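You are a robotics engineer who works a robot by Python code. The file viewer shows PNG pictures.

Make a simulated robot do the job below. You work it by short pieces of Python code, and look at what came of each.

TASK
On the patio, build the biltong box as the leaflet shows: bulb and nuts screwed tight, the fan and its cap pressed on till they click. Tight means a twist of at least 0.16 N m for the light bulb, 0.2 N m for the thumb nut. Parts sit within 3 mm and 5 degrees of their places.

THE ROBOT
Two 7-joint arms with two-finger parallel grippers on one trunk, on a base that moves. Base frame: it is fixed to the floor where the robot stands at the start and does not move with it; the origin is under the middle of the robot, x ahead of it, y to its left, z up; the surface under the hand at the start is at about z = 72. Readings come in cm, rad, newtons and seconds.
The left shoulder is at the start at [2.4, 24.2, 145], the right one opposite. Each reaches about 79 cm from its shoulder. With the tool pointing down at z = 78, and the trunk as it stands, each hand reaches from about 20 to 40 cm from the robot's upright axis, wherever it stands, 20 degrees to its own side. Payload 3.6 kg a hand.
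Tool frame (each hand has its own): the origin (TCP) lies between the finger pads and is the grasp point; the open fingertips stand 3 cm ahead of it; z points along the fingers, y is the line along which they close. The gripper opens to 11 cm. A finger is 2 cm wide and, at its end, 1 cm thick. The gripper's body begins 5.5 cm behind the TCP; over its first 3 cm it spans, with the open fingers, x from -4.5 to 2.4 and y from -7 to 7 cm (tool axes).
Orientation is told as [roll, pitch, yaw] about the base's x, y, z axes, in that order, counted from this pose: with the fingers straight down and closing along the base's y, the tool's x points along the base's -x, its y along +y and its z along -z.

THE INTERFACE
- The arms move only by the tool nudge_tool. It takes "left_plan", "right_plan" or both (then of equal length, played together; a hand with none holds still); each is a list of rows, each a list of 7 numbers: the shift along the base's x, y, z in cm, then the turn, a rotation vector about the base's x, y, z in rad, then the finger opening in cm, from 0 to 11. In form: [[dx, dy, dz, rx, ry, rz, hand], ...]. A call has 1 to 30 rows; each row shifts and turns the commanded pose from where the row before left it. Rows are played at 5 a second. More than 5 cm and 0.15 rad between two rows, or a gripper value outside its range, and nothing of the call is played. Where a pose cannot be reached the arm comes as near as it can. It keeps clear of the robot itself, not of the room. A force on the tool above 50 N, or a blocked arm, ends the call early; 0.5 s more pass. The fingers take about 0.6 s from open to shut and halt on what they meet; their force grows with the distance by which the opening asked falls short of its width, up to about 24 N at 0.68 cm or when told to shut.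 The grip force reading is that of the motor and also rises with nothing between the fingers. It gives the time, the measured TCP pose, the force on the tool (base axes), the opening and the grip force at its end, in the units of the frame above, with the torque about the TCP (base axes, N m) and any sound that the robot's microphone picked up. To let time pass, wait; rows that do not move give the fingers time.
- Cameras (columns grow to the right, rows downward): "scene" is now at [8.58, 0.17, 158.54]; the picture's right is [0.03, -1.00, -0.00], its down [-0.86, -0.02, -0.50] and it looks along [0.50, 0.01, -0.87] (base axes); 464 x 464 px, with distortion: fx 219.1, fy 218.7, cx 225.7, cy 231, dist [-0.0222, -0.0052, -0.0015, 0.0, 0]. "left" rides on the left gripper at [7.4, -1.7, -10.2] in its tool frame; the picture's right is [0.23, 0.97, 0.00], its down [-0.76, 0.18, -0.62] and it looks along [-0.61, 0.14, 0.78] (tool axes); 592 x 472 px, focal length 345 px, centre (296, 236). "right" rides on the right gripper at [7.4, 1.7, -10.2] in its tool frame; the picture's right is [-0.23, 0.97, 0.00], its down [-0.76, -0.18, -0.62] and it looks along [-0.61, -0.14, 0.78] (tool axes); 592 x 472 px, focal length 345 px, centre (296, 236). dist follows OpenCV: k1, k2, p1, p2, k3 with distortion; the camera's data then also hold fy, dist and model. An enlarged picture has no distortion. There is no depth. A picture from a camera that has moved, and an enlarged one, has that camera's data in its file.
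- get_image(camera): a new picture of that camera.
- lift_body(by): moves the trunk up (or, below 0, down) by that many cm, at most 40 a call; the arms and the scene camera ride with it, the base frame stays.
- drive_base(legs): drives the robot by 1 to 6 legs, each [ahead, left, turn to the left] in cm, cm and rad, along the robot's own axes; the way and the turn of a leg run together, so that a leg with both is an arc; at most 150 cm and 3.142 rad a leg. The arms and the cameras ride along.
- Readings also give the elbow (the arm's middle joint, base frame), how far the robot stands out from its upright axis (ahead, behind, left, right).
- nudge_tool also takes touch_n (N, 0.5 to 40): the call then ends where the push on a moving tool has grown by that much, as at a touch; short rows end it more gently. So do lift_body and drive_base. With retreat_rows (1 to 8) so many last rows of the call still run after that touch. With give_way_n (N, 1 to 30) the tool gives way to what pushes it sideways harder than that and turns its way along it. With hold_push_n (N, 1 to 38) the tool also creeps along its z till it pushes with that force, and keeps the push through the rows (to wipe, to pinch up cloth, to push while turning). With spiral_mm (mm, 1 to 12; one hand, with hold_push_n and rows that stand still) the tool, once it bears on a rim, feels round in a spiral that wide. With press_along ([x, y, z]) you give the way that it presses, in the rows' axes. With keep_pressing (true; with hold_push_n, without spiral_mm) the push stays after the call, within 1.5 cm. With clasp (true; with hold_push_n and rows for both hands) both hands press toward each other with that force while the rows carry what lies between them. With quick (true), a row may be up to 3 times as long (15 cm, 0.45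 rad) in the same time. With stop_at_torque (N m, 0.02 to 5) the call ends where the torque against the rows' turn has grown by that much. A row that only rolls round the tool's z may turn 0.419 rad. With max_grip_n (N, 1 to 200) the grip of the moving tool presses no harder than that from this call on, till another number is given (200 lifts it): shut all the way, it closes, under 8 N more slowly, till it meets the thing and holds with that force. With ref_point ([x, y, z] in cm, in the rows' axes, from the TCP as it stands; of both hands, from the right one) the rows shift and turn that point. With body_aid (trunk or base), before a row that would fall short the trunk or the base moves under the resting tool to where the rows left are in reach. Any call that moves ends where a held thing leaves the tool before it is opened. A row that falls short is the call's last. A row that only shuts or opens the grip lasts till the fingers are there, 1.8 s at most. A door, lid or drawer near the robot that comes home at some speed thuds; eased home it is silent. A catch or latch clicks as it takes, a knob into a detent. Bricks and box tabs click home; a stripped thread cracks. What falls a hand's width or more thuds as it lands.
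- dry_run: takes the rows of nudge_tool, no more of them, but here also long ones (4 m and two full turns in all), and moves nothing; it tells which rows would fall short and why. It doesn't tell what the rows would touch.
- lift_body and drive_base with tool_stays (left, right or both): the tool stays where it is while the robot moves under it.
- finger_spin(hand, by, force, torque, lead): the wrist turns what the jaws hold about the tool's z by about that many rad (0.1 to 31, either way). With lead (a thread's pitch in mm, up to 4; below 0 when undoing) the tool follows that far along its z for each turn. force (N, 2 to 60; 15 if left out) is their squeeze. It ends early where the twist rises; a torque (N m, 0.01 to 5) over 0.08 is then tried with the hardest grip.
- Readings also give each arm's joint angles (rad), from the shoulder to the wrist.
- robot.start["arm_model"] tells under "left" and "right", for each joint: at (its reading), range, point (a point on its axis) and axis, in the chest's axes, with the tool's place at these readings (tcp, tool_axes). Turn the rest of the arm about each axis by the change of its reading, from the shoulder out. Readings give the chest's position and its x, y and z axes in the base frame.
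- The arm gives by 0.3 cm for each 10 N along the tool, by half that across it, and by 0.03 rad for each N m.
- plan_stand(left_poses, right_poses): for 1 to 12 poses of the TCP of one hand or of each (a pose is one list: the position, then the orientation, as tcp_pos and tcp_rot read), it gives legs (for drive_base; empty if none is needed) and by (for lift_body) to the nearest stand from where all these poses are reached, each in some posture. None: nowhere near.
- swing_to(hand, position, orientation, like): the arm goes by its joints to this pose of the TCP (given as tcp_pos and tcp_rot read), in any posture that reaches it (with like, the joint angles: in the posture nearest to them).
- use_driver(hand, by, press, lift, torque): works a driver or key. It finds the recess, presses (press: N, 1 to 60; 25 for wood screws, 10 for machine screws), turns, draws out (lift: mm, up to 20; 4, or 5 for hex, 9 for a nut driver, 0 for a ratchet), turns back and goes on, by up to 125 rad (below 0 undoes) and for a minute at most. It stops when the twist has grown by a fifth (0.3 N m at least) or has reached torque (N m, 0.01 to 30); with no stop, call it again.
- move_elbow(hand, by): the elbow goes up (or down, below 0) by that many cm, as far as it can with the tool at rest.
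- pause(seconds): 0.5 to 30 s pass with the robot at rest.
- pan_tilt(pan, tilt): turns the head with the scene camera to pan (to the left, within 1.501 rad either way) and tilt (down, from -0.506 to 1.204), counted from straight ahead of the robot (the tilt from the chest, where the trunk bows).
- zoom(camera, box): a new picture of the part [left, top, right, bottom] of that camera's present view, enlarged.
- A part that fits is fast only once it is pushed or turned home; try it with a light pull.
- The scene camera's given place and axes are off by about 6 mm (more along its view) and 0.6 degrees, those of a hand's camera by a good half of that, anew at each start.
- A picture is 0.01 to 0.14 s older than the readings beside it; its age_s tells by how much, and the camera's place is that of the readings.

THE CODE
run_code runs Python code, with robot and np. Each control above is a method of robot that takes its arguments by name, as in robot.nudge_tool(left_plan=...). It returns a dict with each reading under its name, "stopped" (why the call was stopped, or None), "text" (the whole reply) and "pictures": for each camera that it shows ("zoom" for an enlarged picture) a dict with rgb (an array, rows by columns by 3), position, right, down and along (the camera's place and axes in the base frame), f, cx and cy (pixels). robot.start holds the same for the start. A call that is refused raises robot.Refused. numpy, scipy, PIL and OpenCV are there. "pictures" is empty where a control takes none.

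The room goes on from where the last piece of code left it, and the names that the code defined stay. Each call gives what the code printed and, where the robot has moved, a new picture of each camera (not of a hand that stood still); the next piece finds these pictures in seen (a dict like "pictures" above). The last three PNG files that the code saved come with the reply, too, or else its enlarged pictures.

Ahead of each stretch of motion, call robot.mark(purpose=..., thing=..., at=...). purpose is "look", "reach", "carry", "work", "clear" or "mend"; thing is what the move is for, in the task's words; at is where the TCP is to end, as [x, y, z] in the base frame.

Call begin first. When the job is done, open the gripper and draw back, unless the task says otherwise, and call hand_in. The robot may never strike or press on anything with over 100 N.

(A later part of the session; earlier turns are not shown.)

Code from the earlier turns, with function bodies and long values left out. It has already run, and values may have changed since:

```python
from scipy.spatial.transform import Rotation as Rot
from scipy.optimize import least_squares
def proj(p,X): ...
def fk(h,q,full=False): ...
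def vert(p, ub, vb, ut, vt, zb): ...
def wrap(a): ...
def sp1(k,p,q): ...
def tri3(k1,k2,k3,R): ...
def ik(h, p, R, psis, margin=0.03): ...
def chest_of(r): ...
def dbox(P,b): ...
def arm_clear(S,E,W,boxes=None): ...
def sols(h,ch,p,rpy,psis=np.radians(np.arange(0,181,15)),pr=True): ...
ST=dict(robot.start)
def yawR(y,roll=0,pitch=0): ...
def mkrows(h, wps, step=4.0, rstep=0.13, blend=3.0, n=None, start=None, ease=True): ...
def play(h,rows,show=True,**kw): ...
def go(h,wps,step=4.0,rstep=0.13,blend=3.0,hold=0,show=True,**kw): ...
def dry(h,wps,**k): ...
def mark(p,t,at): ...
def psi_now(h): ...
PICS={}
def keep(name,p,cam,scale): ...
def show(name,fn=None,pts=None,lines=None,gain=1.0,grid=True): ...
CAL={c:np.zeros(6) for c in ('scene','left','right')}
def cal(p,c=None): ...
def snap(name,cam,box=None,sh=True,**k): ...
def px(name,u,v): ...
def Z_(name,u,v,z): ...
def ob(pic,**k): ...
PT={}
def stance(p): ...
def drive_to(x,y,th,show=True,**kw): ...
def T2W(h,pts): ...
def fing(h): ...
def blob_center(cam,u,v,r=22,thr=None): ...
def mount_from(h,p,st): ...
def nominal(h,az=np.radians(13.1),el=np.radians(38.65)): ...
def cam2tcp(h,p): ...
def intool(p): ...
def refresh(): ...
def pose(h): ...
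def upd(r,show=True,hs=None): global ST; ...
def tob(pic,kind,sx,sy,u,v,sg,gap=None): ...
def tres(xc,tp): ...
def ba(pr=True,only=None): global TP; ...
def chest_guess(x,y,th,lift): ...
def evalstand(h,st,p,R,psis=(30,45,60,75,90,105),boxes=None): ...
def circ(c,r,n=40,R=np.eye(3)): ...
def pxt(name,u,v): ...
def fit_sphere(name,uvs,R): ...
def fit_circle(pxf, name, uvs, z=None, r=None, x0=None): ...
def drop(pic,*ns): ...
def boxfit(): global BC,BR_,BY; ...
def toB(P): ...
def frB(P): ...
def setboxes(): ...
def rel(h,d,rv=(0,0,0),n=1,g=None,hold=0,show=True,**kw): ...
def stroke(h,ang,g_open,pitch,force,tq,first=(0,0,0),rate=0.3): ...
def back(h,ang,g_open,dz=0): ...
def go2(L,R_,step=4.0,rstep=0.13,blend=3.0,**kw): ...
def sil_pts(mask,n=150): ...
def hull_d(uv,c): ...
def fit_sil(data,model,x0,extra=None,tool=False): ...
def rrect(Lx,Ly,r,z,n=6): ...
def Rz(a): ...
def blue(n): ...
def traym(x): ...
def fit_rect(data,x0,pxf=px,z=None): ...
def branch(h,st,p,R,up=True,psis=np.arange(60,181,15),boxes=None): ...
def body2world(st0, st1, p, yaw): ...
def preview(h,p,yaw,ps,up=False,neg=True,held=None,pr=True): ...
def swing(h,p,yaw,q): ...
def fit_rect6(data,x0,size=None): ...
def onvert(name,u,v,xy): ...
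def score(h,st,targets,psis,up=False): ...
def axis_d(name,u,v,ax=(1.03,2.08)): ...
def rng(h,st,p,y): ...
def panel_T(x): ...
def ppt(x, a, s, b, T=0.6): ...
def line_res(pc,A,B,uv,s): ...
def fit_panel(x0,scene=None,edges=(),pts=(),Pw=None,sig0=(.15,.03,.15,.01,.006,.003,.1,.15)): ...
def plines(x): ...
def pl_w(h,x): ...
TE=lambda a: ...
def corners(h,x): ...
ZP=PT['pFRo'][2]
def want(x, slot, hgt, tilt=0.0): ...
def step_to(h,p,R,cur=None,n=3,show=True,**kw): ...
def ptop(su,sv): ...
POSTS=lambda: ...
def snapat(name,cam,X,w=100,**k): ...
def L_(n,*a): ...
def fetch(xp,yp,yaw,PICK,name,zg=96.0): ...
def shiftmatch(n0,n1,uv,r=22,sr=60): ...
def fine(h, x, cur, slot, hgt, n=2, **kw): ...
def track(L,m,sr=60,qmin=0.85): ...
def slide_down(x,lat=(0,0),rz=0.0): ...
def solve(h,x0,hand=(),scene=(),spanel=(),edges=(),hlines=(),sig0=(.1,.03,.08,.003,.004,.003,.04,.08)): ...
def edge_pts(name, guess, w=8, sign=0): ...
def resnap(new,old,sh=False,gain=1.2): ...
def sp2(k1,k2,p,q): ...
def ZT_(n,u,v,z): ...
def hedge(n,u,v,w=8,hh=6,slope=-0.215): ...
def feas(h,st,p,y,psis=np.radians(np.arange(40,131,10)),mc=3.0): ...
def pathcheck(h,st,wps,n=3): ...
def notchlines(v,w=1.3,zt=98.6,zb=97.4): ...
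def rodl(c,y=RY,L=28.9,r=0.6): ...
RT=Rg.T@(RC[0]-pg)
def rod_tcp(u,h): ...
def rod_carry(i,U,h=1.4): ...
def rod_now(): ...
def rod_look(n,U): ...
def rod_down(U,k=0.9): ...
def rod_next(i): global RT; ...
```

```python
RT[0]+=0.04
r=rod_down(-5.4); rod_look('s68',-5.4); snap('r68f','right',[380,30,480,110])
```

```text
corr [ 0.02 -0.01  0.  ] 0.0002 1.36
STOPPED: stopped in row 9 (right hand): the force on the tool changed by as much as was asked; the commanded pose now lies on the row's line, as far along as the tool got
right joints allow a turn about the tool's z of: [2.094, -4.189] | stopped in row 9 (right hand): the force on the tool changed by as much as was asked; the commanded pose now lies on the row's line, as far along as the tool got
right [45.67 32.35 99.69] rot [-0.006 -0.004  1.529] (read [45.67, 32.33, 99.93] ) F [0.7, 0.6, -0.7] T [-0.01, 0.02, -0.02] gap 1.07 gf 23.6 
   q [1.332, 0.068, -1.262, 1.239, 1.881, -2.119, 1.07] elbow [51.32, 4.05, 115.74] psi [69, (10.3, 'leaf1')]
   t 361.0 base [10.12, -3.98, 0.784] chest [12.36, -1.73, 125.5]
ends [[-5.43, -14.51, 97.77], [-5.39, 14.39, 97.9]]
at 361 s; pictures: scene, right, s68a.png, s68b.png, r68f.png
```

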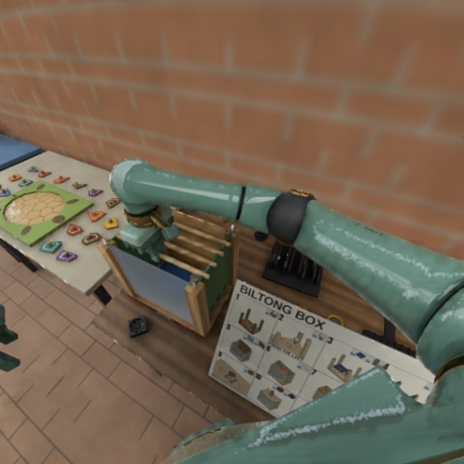

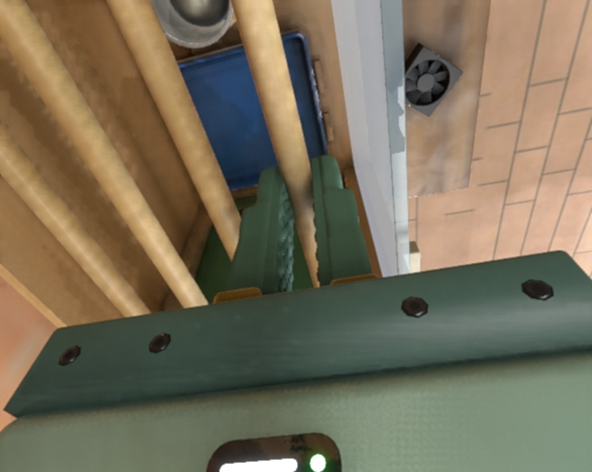

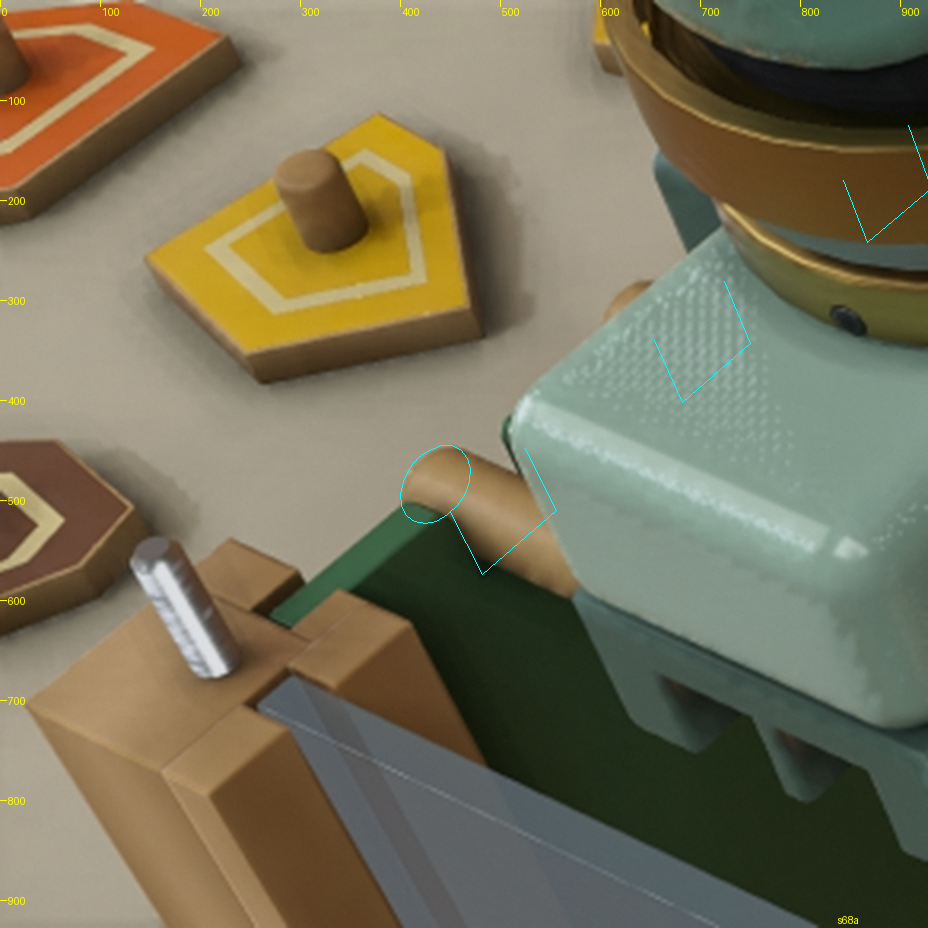

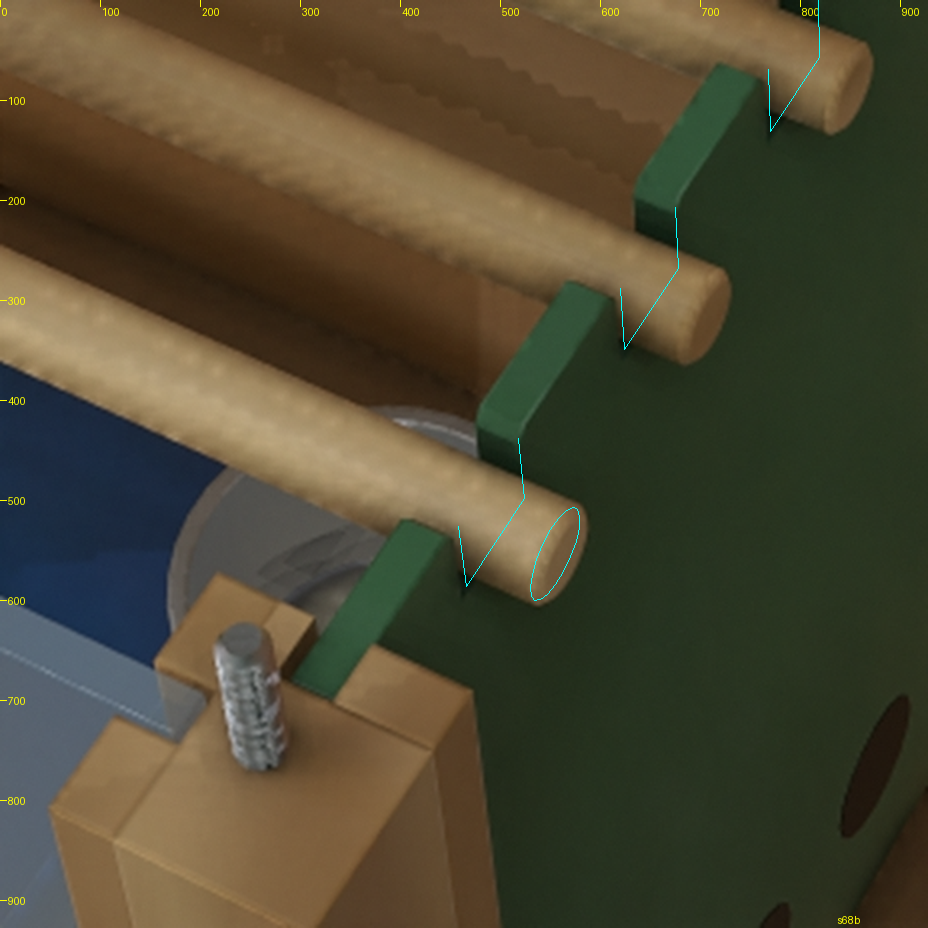

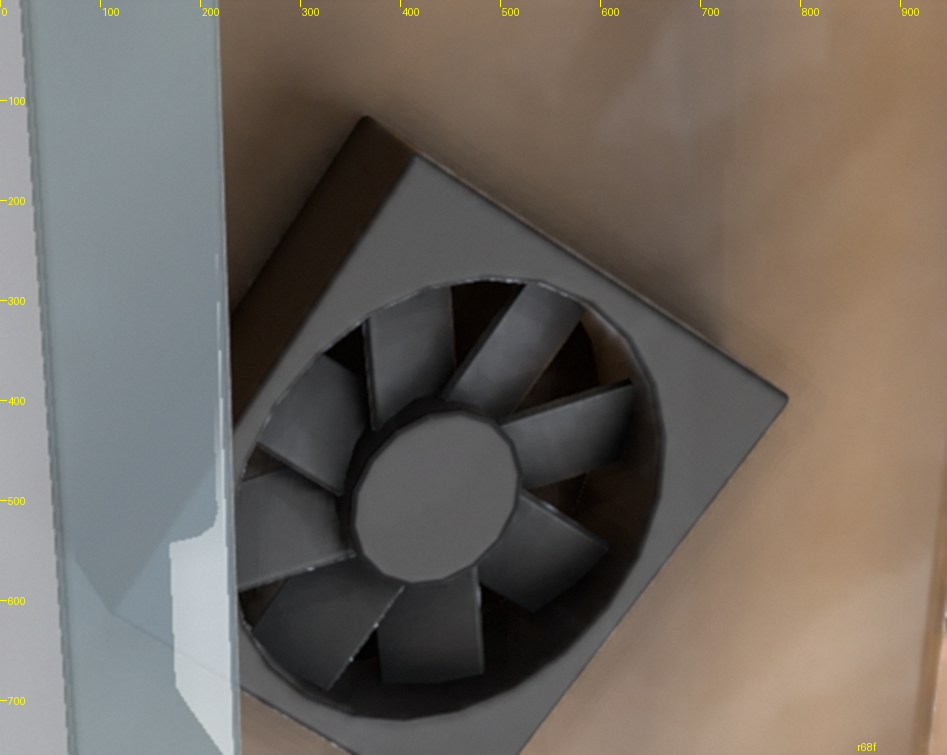

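```python
LC=np.mean([PT[k] for k in('hFL','hBL','hFR','hBR')],0); LY=-0.0997; print(LC)
SA=(10,-4,0.785); SL=(10,-17,0.45)
rng('right',SL+(-20,),LC+[0,0,3.2],LY); rng('right',SA+(-20,),frB([0,0,103]),BY)
p,R=pose('right')
mark('clear','rod',p+[0,0,6])
play('right',[[0,0,0,0,0,0,2.4]]*2,show=False)
mark('reach','lid',LC+[0,0,3.2])
pp,yy=body2world(ST['robot x, y, heading'],SL,LC+[0,0,19],LY); print(pp,yy)
r=go('right',[(p+[0,0,6],None,2.4),([53,20,108],1.35,4),([66,-3,107],0.75,6),(pp,yy,7.2)])
assert not r['stopped']
snapat('s69a','scene',frB([0,0,ZP]),170)
for k,(u,v) in dict(FL=(-9.4,13.4),BL=(9.4,13.4),BR=(9.4,-13.4),FR=(-9.4,-13.4)).items(): snapat('s69'+k,'scene',frB([u,v,100]),40,sh=False)
snapat('s69l','scene',frB([0,13.4,ZP]),75); snapat('s69r','scene',frB([0,-13.4,ZP]),75)
```

```text
[ 61.966 -58.858  74.36 ]
(10, -17, 0.45, -20) [ 62. -59.  78.] y -0.1 d 51 down 20-140 [-0.2, 1.0, 0.0, 1.3, 1.5, -1.4, 0.7] | up -
(10, -4, 0.785, -20) [ 51.  32. 103.] y -0.04 d 53 down 40-140 [1.6, 0.2, -1.6, 1.2, 2.1, -1.9, 2.4] | up -
[ 72.936 -26.49   93.36 ] 0.2343
right joints allow a turn about the tool's z of: [2.094, -3.84]
right [ 72.83 -26.3   93.37] rot [0.    0.007 0.239] (read [72.89, -26.19, 93.52] ) F [-1.2, 1.6, 0.1] T [-0.01, 0.0, 0.03] gap 7.17 gf 0.1 
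   q [1.012, 1.721, -1.431, 1.665, 1.969, -1.248, 0.826] elbow [52.03, -40.43, 126.65] psi [110, (16.6, 'wall')]
   t 367.4 base [10.12, -3.98, 0.784] chest [12.47, -1.76, 125.26]
at 367 s; pictures: scene, right, s69a.png, s69l.png, s69r.png
```

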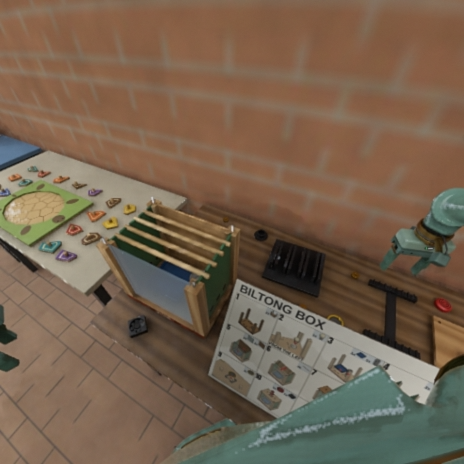

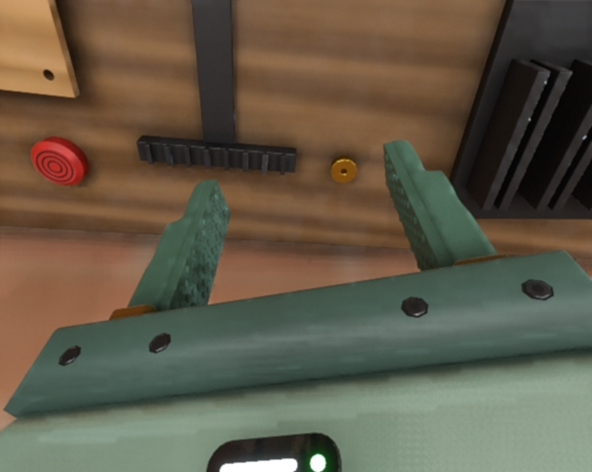

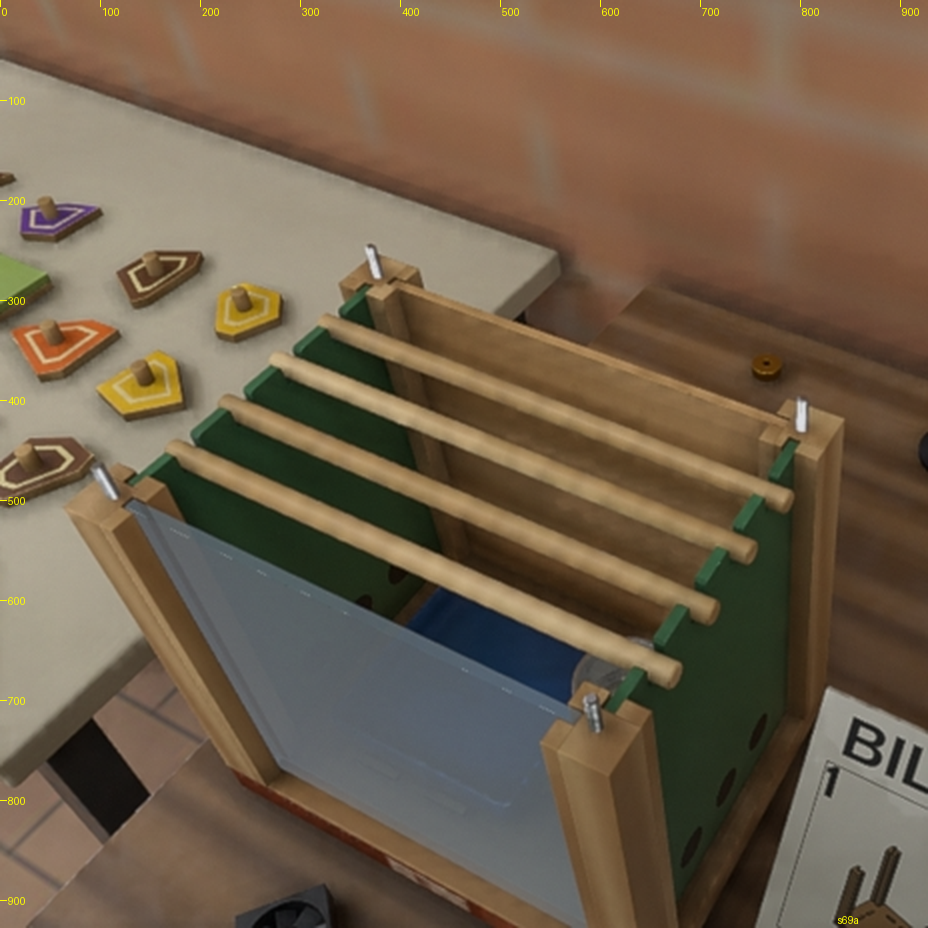

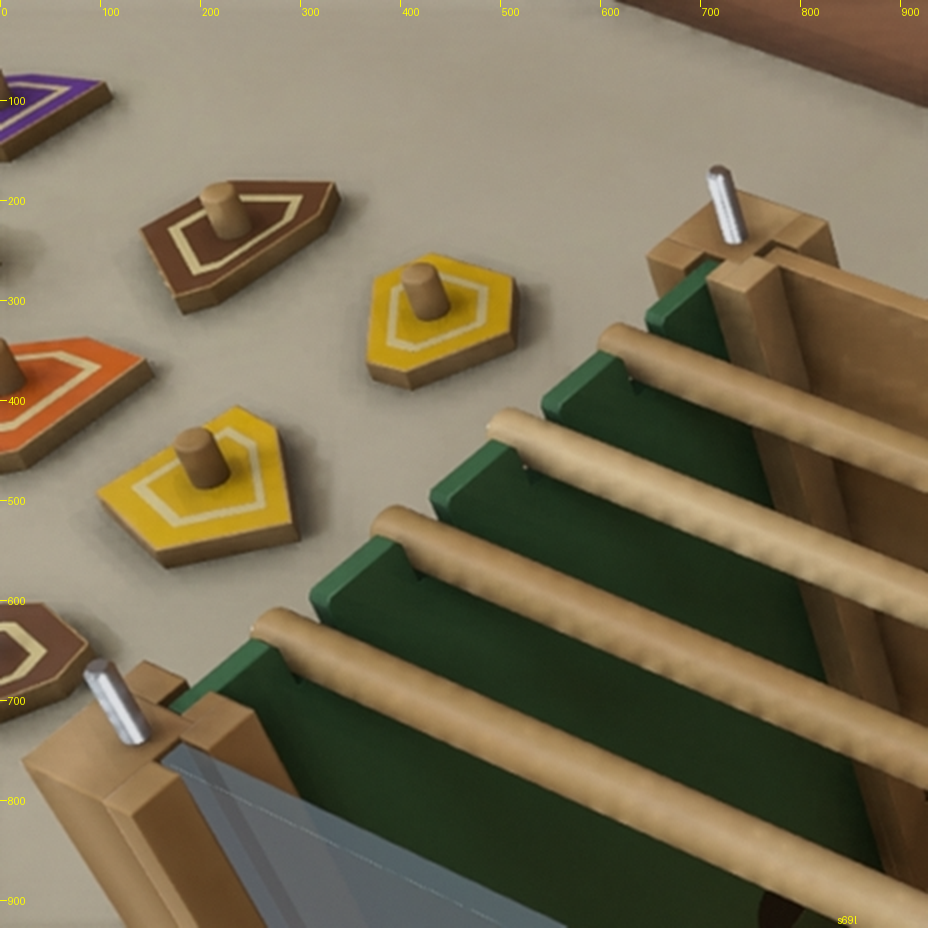

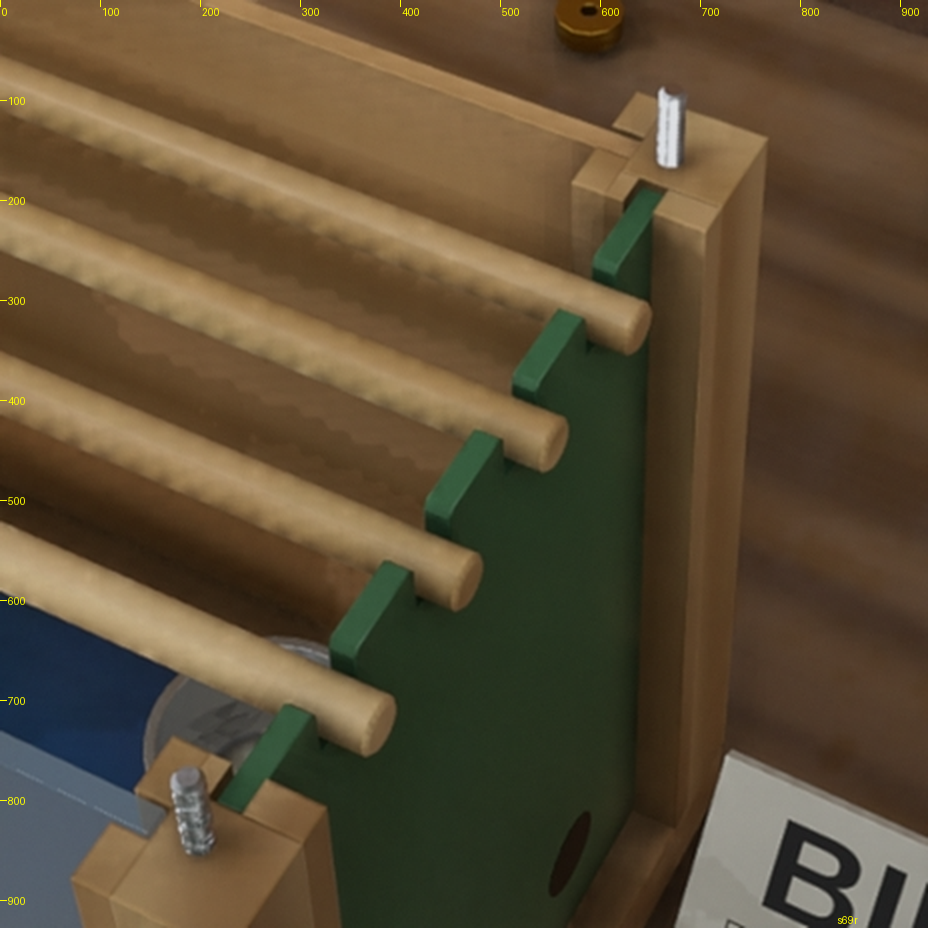

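```python
print([np.round(toB(Z_('s69r',u,v,97.95)),2).tolist() for u,v in [(637,327),(555,444),(467,582),(378,727)]])
snap('r69a','right',[0,40,200,200],sh=False); snap('r69b','right',[290,130,390,210],sh=False)
drive_to(*SL)
r=go('right',[(LC+[0,0,10],LY,7.2)])
def lidl(c,y,z=None):
    R=Rz(y); L=[np.array([[a*11,b*15,0] for a,b in((1,1),(1,-1),(-1,-1),(-1,1),(1,1))])@R.T+c]
    L.append(np.array([[a*2.82,b*2.82,1.4] for a,b in((1,1),(1,-1),(-1,-1),(-1,1),(1,1))])@R.T+c)
    t=np.linspace(0,2*np.pi,20)
    for a in(1,-1):
        for b in (1,-1): L.append(np.c_[a*9.38+0.45*np.cos(t),b*13.4+0.45*np.sin(t),0*t]@R.T+c)
    return L
snap('r70','right',lines=lidl(LC,LY)); snap('r70a','right',[190,60,410,235],lines=lidl(LC,LY))
```

```text
[[5.38, -14.54, 97.95], [1.83, -14.45, 97.95], [-1.95, -14.5, 97.95], [-5.54, -14.6, 97.95]]
left [ 29.91  22.12 103.96] rot [ 0.     0.    -0.836] (read [29.97, 22.18, 103.95] ) F [-1.0, 0.1, 0.4] T [0.03, 0.0, 0.0] gap 3.96 gf 0.1 
   q [1.374, 1.15, -1.318, 2.29, 2.135, -2.004, 0.497] elbow [5.51, 37.95, 121.06] psi [84, (18.4, 'box')]
right [ 62.1  -58.72  93.45] rot [-0.     0.006 -0.093] (read [62.26, -58.59, 93.58] ) F [-0.1, 0.0, 0.5] T [0.03, -0.02, -0.02] gap 7.17 gf 0.1 
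   q [1.014, 1.721, -1.429, 1.663, 1.97, -1.25, 0.826] elbow [37.79, -65.26, 126.57] psi [110, (24.6, 'leaf1')]
   t 369.2 base [9.73, -17.53, 0.454] chest [12.98, -15.89, 125.22]
right joints allow a turn about the tool's z of: [2.269, -3.665]
right [ 62.18 -58.94  84.3 ] rot [ 0.001  0.001 -0.102] (read [62.13, -58.78, 84.43] ) F [-0.2, 0.2, -0.5] T [0.02, 0.0, 0.0] gap 7.17 gf 0.1 
   q [0.894, 1.555, -1.541, 1.485, 1.892, -0.967, 0.712] elbow [40.86, -63.49, 122.57] psi [119, (24.1, 'leaf1')]
   t 371.2 base [9.74, -17.5, 0.454] chest [12.87, -15.77, 125.19]
at 371 s; pictures: scene, right, left, r70.png, r70a.png
```

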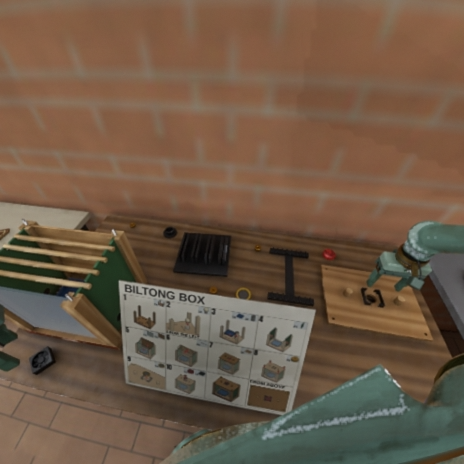

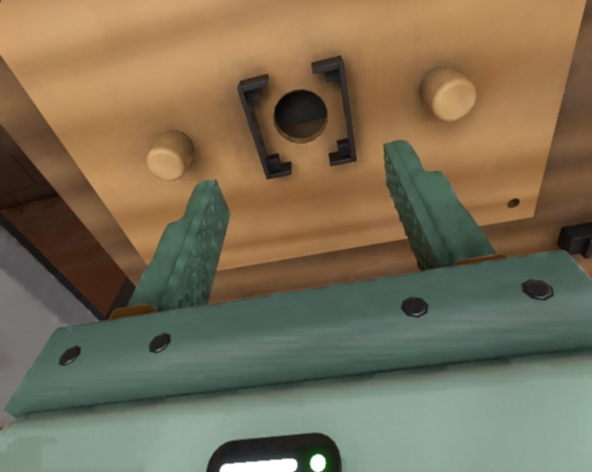

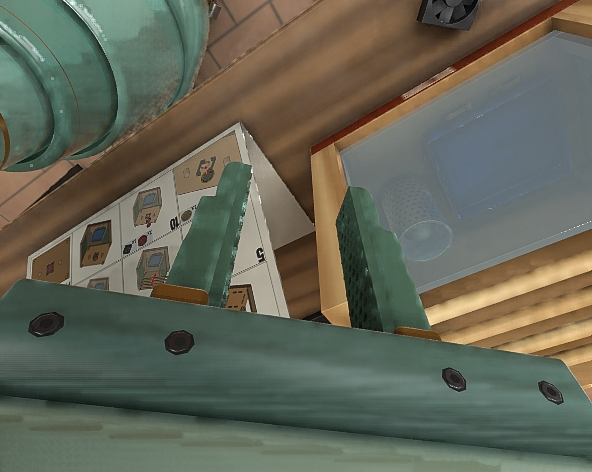

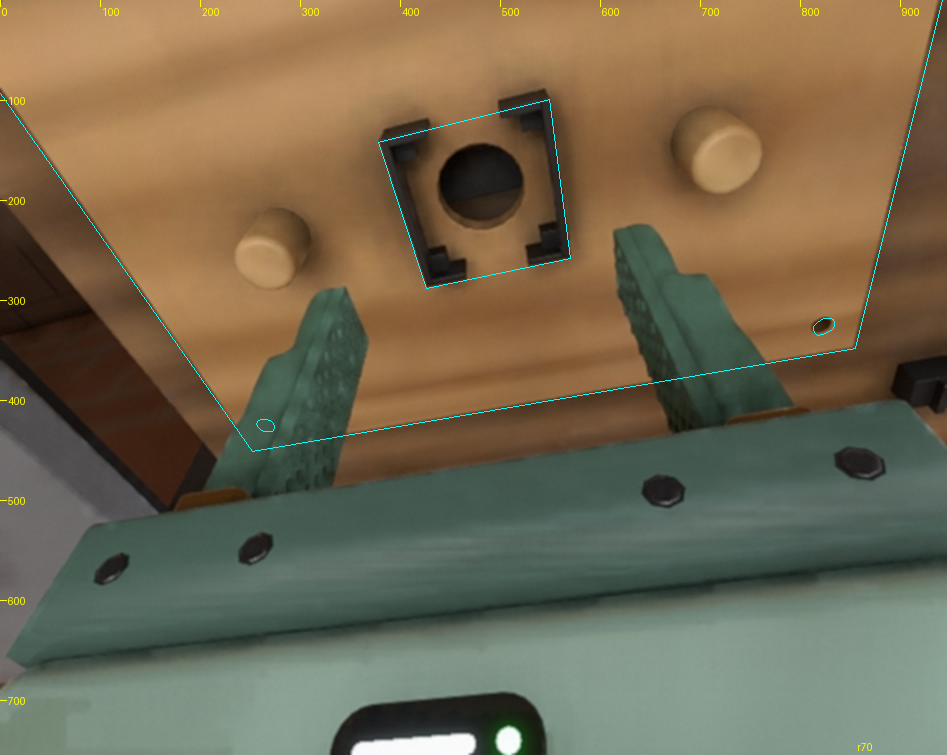

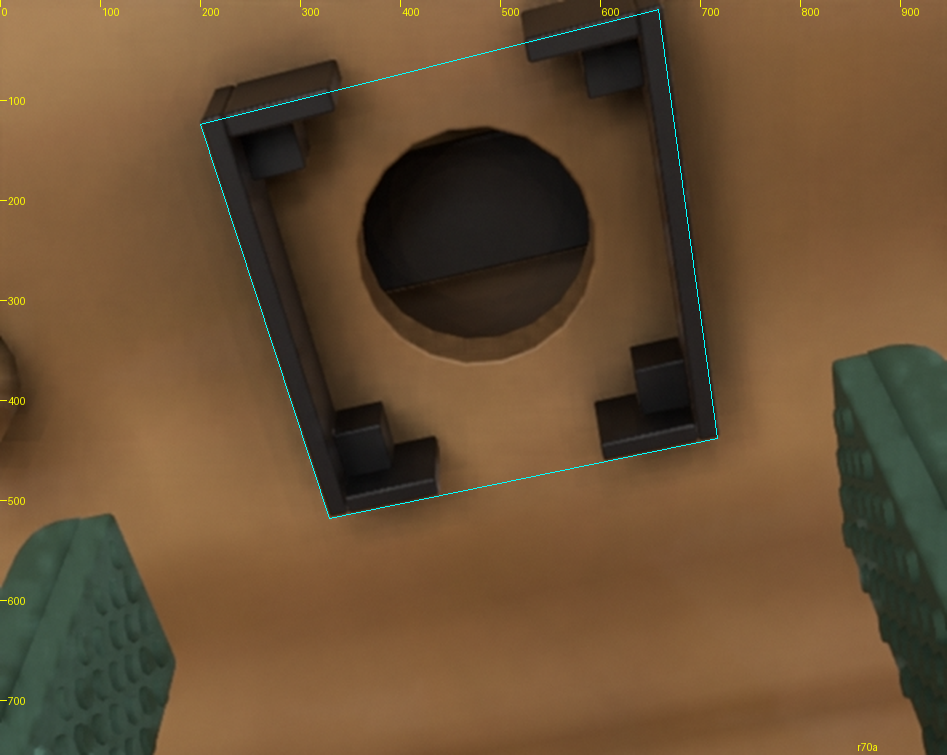

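```python
snap('r70b','right',[220,45,380,185],sh=False)
r=go('right',[(LC+[0,0,6],LY,7.2),(LC+[0,0,3.22],LY,7.2)],step=1.5,touch_n=5)
assert not r['stopped']
r=play('right',[[0,0,0,0,0,0,0]]*3)
snap('r71','right',lines=lidl(LC,LY)); snap('r71a','right',[160,70,440,293],lines=lidl(LC,LY)); snapat('s71','scene',LC,110)
```

```text
right joints allow a turn about the tool's z of: [2.443, -3.491]
right [ 61.8  -58.7   77.58] rot [ 0.002  0.    -0.1  ] (read [61.94, -58.7, 77.7] ) F [0.4, -0.2, 0.5] T [-0.01, 0.05, 0.01] gap 7.17 gf 0.0 
   q [0.792, 1.4, -1.58, 1.307, 1.894, -0.803, 0.616] elbow [43.09, -61.57, 118.72] psi [125, (18.2, 'table')]
   t 374.3 base [9.74, -17.5, 0.454] chest [12.87, -15.76, 125.19]
right joints allow a turn about the tool's z of: [2.443, -3.491]
right [ 61.98 -58.8   77.67] rot [ 0.003 -0.    -0.097] (read [61.86, -58.79, 77.63] ) F [0.1, -0.2, 1.0] T [0.08, -0.07, 0.0] gap 5.71 gf 24.0 
   q [0.791, 1.398, -1.578, 1.302, 1.899, -0.803, 0.606] elbow [43.09, -61.56, 118.38] psi [125, (18.2, 'table')]
   t 375.3 base [9.74, -17.5, 0.454] chest [12.88, -15.78, 125.19]
at 375 s; pictures: scene, right, r71.png, r71a.png, s71.png
```

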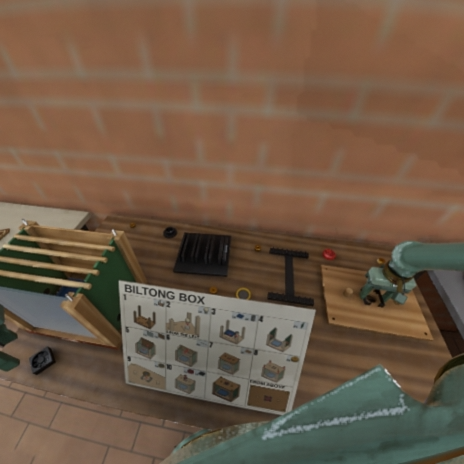

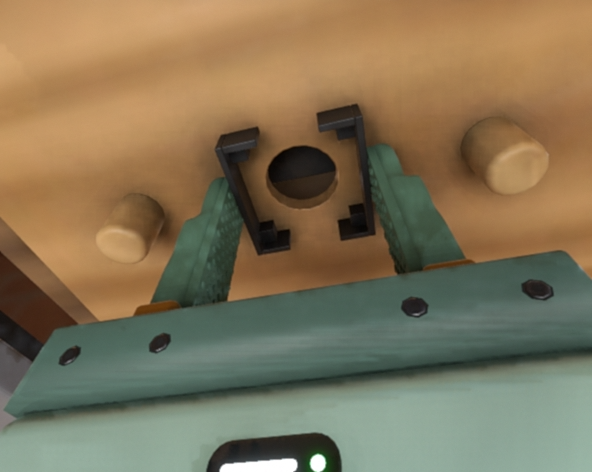

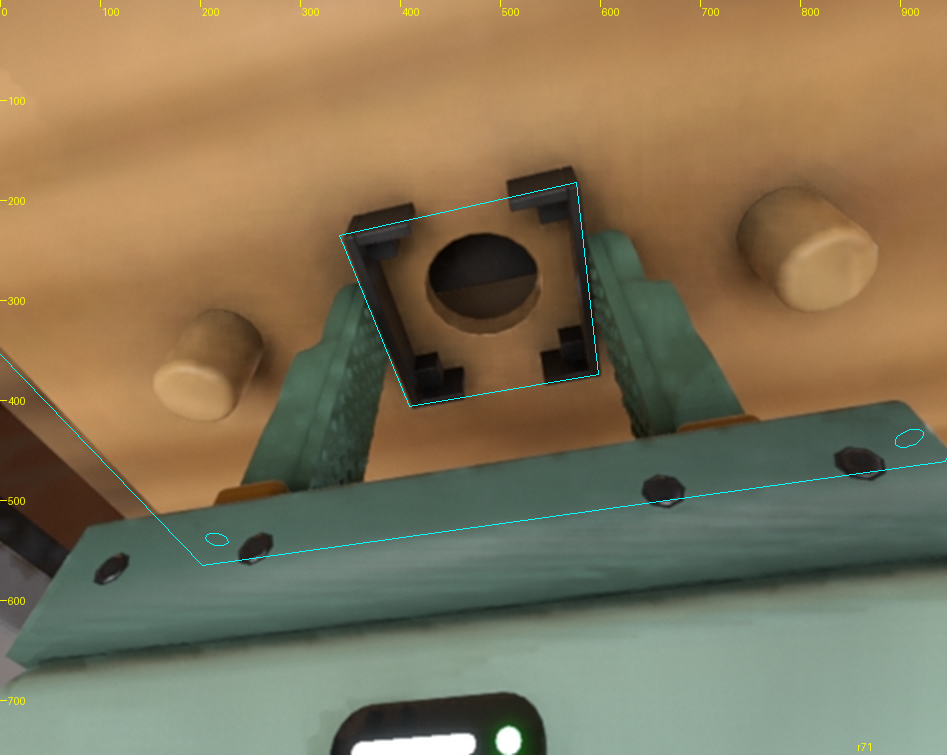

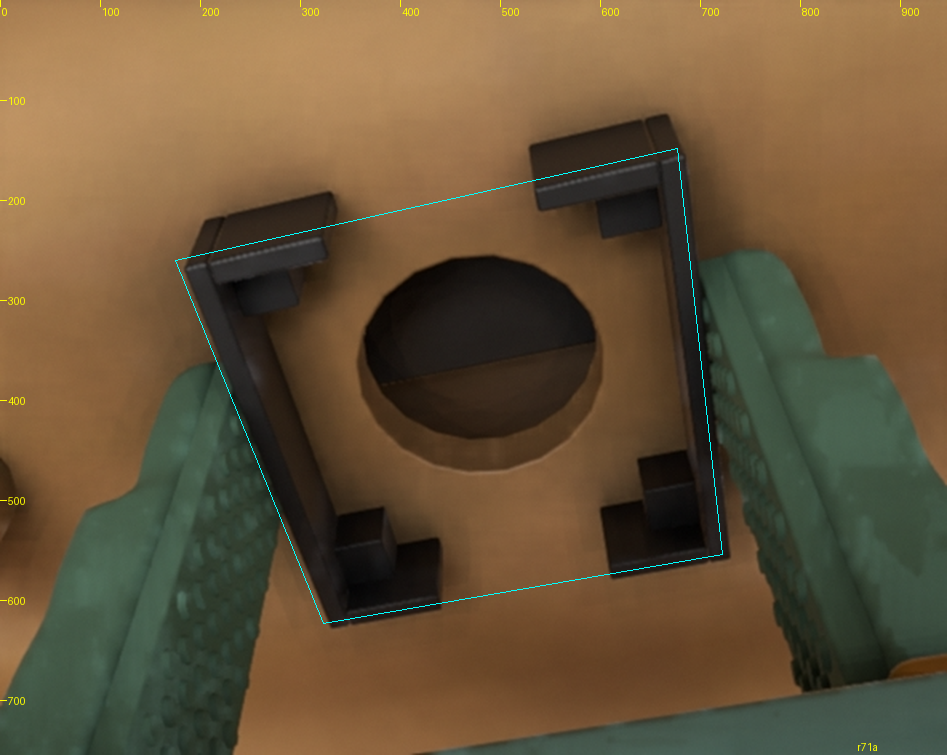

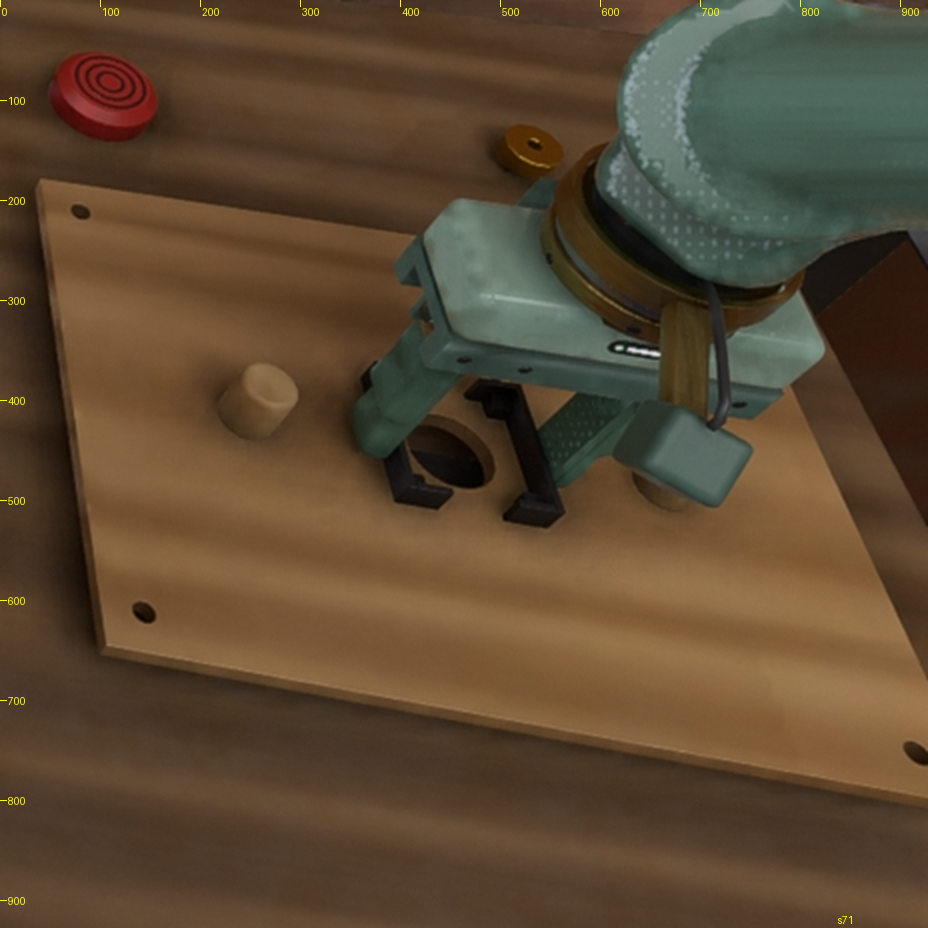

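```python
snap('r71k','right',[440,100,570,204],sh=False); snap('r71j','right',[70,175,200,279],sh=False)
pg,Rg=pose('right'); LT=Rg.T@(LC-pg); LR=Rg.T@Rz(LY); print(LT)
mark('carry','lid',frB([0,0,102.9]))
r=play('right',[[0,0,0.2,0,0,0,0]]*3+[[0,0,0.5,0,0,0,0]]*2+[[0,0,1,0,0,0,0]]*2)
snap('r72a','right',[160,70,440,293]); snap('r72k','right',[440,100,570,204],sh=False); snap('r72j','right',[70,175,200,279],sh=False)
for a,b,uvs in(('r71a','r72a',[(190,265),(680,158),(729,556),(331,627)]),):
    print([shiftmatch(a,b,uv,16,30) for uv in uvs])
show('r72k');show('r71k')
```

```text
[ 0.009 -0.066  3.307]
right joints allow a turn about the tool's z of: [2.269, -3.665]
right [ 61.91 -58.81  81.13] rot [ 0.002  0.004 -0.097] (read [61.84, -58.67, 81.3] ) F [-0.4, 0.3, -3.8] T [0.0, 0.01, 0.03] gap 5.71 gf 24.0 
   q [0.829, 1.491, -1.546, 1.419, 1.878, -0.885, 0.675] elbow [42.38, -62.81, 121.02] psi [122, (21.7, 'table')]
   t 377.2 base [9.74, -17.5, 0.454] chest [12.9, -15.79, 125.19]
[(array([0, 0]), 1.0), (array([0, 0]), 1.0), (array([0, 0]), 1.0), (array([0, 0]), 1.0)]
at 377 s; pictures: scene, right, r72a.png, r72k.png, r71k.png
```

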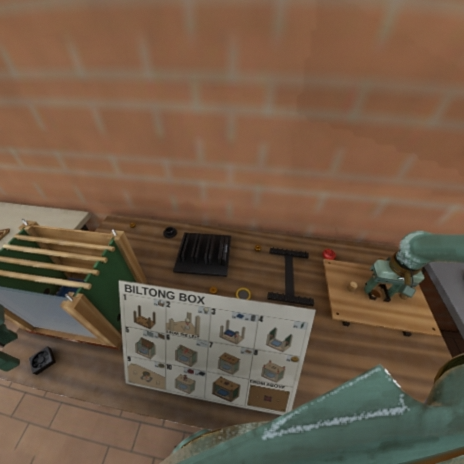

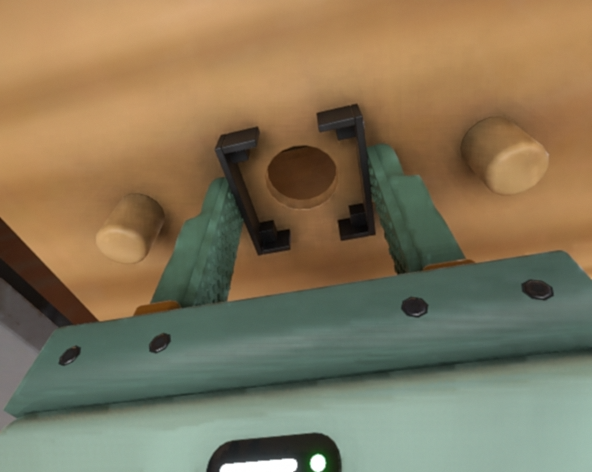

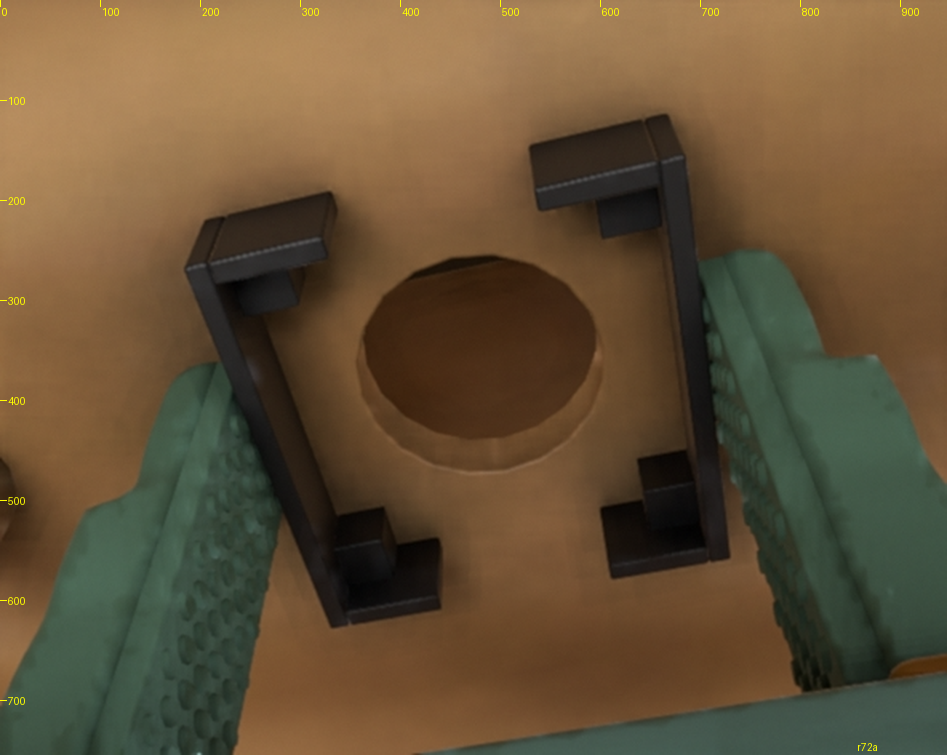

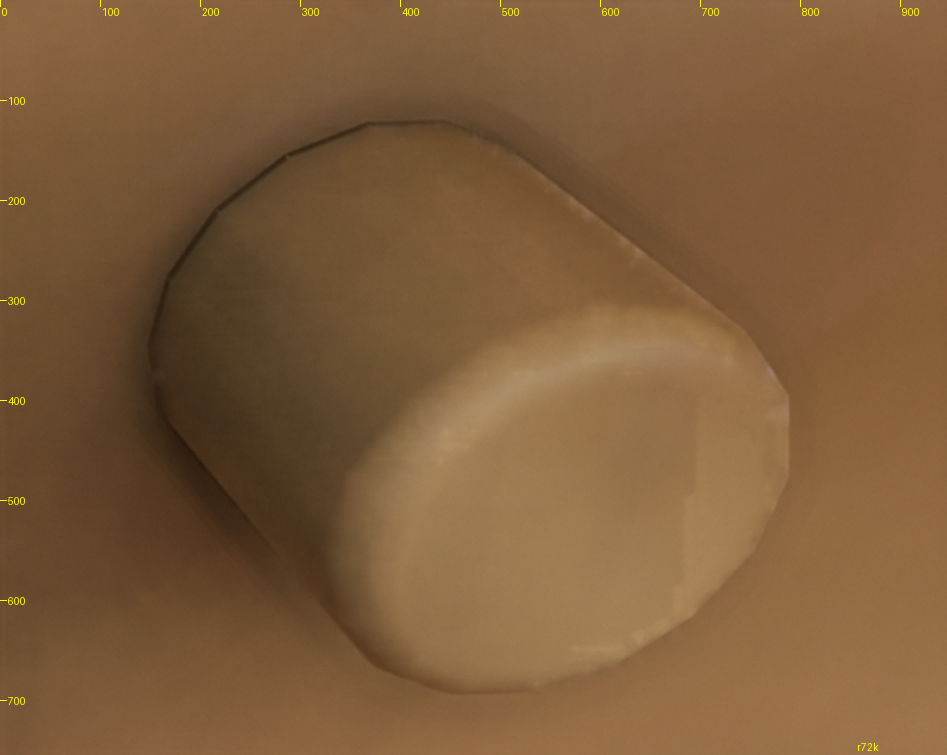

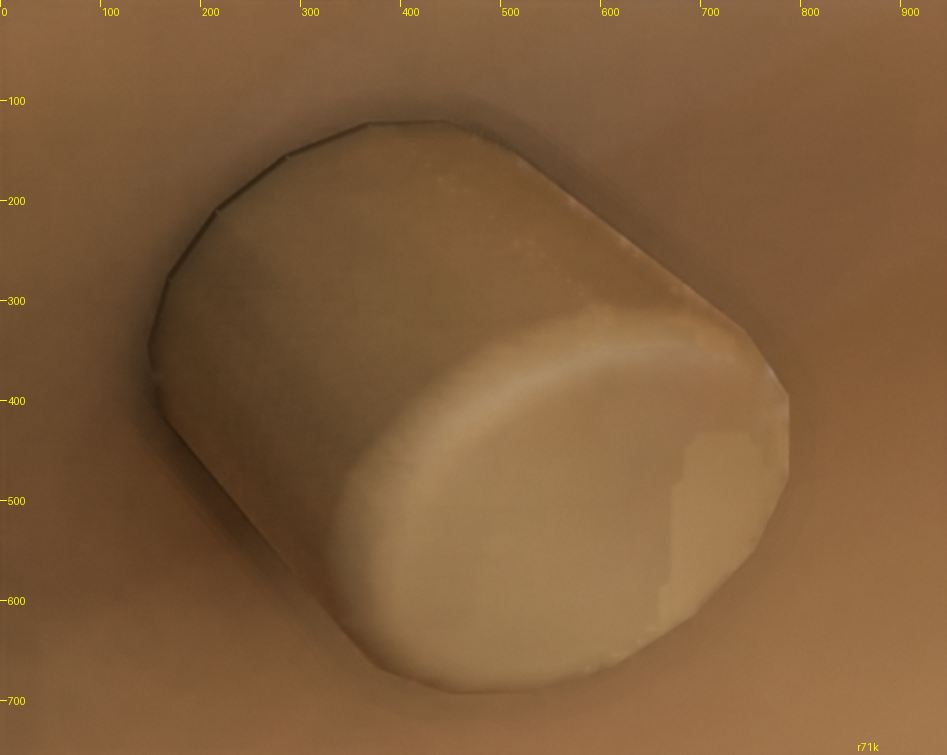

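```python
def pnp(obs,R0,t0,sig=None,tool=False,rs=0.004,dcal=None):
    # obs: (pic, model point, uv)
    def f(z):
        R=Rot.from_rotvec(z[3:]).as_matrix()@R0; r=[]
        for n,k,uv in obs:
            pc=cal(intool(PICS[n])) if tool else (cal(PICS[n]) if dcal is None else cal(PICS[n],CAL[PICS[n]['cam']]+dcal))
            r.append(((proj(pc,t0+z[:3]+R@np.array(k,float))[0]+.5)*PICS[n]['scale']-.5-np.array(uv))/1.5)
        r.append(z/np.array(sig if sig is not None else [1,1,1,rs,rs,0.05])); return np.concatenate(r)
    s=least_squares(f,np.zeros(6),x_scale='jac'); C=np.linalg.inv(s.jac.T@s.jac)
    print('d',np.round(s.x,4),'sd',np.round(np.sqrt(np.diag(C)),4),'res',np.round(s.fun[:-6]*1.5,1))
    return t0+s.x[:3],Rot.from_rotvec(s.x[3:]).as_matrix()@R0
b=2.85
LT,LR=pnp([('r72a',(-b,-b,1.4),(186,268)),('r72a',(-b,b,1.4),(685,157)),('r72a',(b,b,1.4),(730,558)),('r72a',(b,-b,1.4),(331,627))],LR,LT,tool=True)
print(LT,Rot.from_matrix(LR@yawR(0)).as_rotvec())
print(fit_circle(pxt,'r72a',[(357,360),(603,355),(484,473),(484,255),(390,430),(570,438)],z=LT[2]))
r=go('right',[(LC+[0,0,20],LY,0)])
drive_to(*SA)
def lid_tcp(h,d=(0,0,0)):
    # h: lid's top face above the post tops
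    Rw=Rz(BY+d[2]); R=Rw@LR.T; return frB([d[0],d[1],ZP+h])-R@LT,R
pw,Rw=lid_tcp(5.5); print(pw)
W=[([69,-10,108],0.1,0),([58,18,109.5],0.0,0),(pw+[0,0,1.2],Rw,0),(pw,Rw,0)]
dry('right',W)
```

```text
d [-0.199  0.06   0.157 -0.     0.001 -0.001] sd [0.021 0.011 0.033 0.004 0.004 0.003] res [ 0.  -0.1  0.2 -0.5 -0.9  0.3  0.7  0.4]
[-0.19  -0.006  3.463] [0.003 0.001 0.002]
(array([-0.19 ,  0.007,  1.654]), np.float64(0.05711592757509165))
right joints allow a turn about the tool's z of: [2.094, -3.84]
right [ 62.06 -58.91  94.3 ] rot [-0.    -0.001 -0.098] (read [62.0, -58.78, 94.42] ) F [-0.4, 0.2, -3.8] T [-0.01, -0.01, -0.03] gap 5.71 gf 24.5 
   q [1.012, 1.752, -1.41, 1.686, 1.983, -1.264, 0.827] elbow [37.28, -65.72, 126.78] psi [110, (24.5, 'leaf1')]
   t 378.7 base [9.74, -17.5, 0.454] chest [13.06, -15.76, 125.15]
left [ 15.71  40.18 104.  ] rot [-0.002  0.    -0.491] (read [15.72, 40.28, 103.85] ) F [-0.7, 0.0, -0.4] T [-0.05, -0.02, 0.0] gap 3.96 gf 0.0 
   q [1.377, 1.15, -1.316, 2.292, 2.14, -2.007, 0.501] elbow [-12.68, 46.57, 120.93] psi [84, (26.7, 'box')]
right [ 73.25 -25.29  94.3 ] rot [-0.006 -0.001  0.249] (read [73.35, -25.34, 94.46] ) F [-0.6, 0.0, -3.0] T [-0.03, 0.03, -0.01] gap 5.71 gf 23.0 
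   q [1.011, 1.751, -1.408, 1.689, 1.976, -1.265, 0.836] elbow [52.35, -40.13, 126.86] psi [110, (16.3, 'wall')]
   t 380.5 base [10.14, -3.73, 0.799] chest [12.65, -1.24, 125.07]
[ 50.893  32.164 107.742]
19 rows: every row is in reach
at 380 s; pictures: scene, right, left
```

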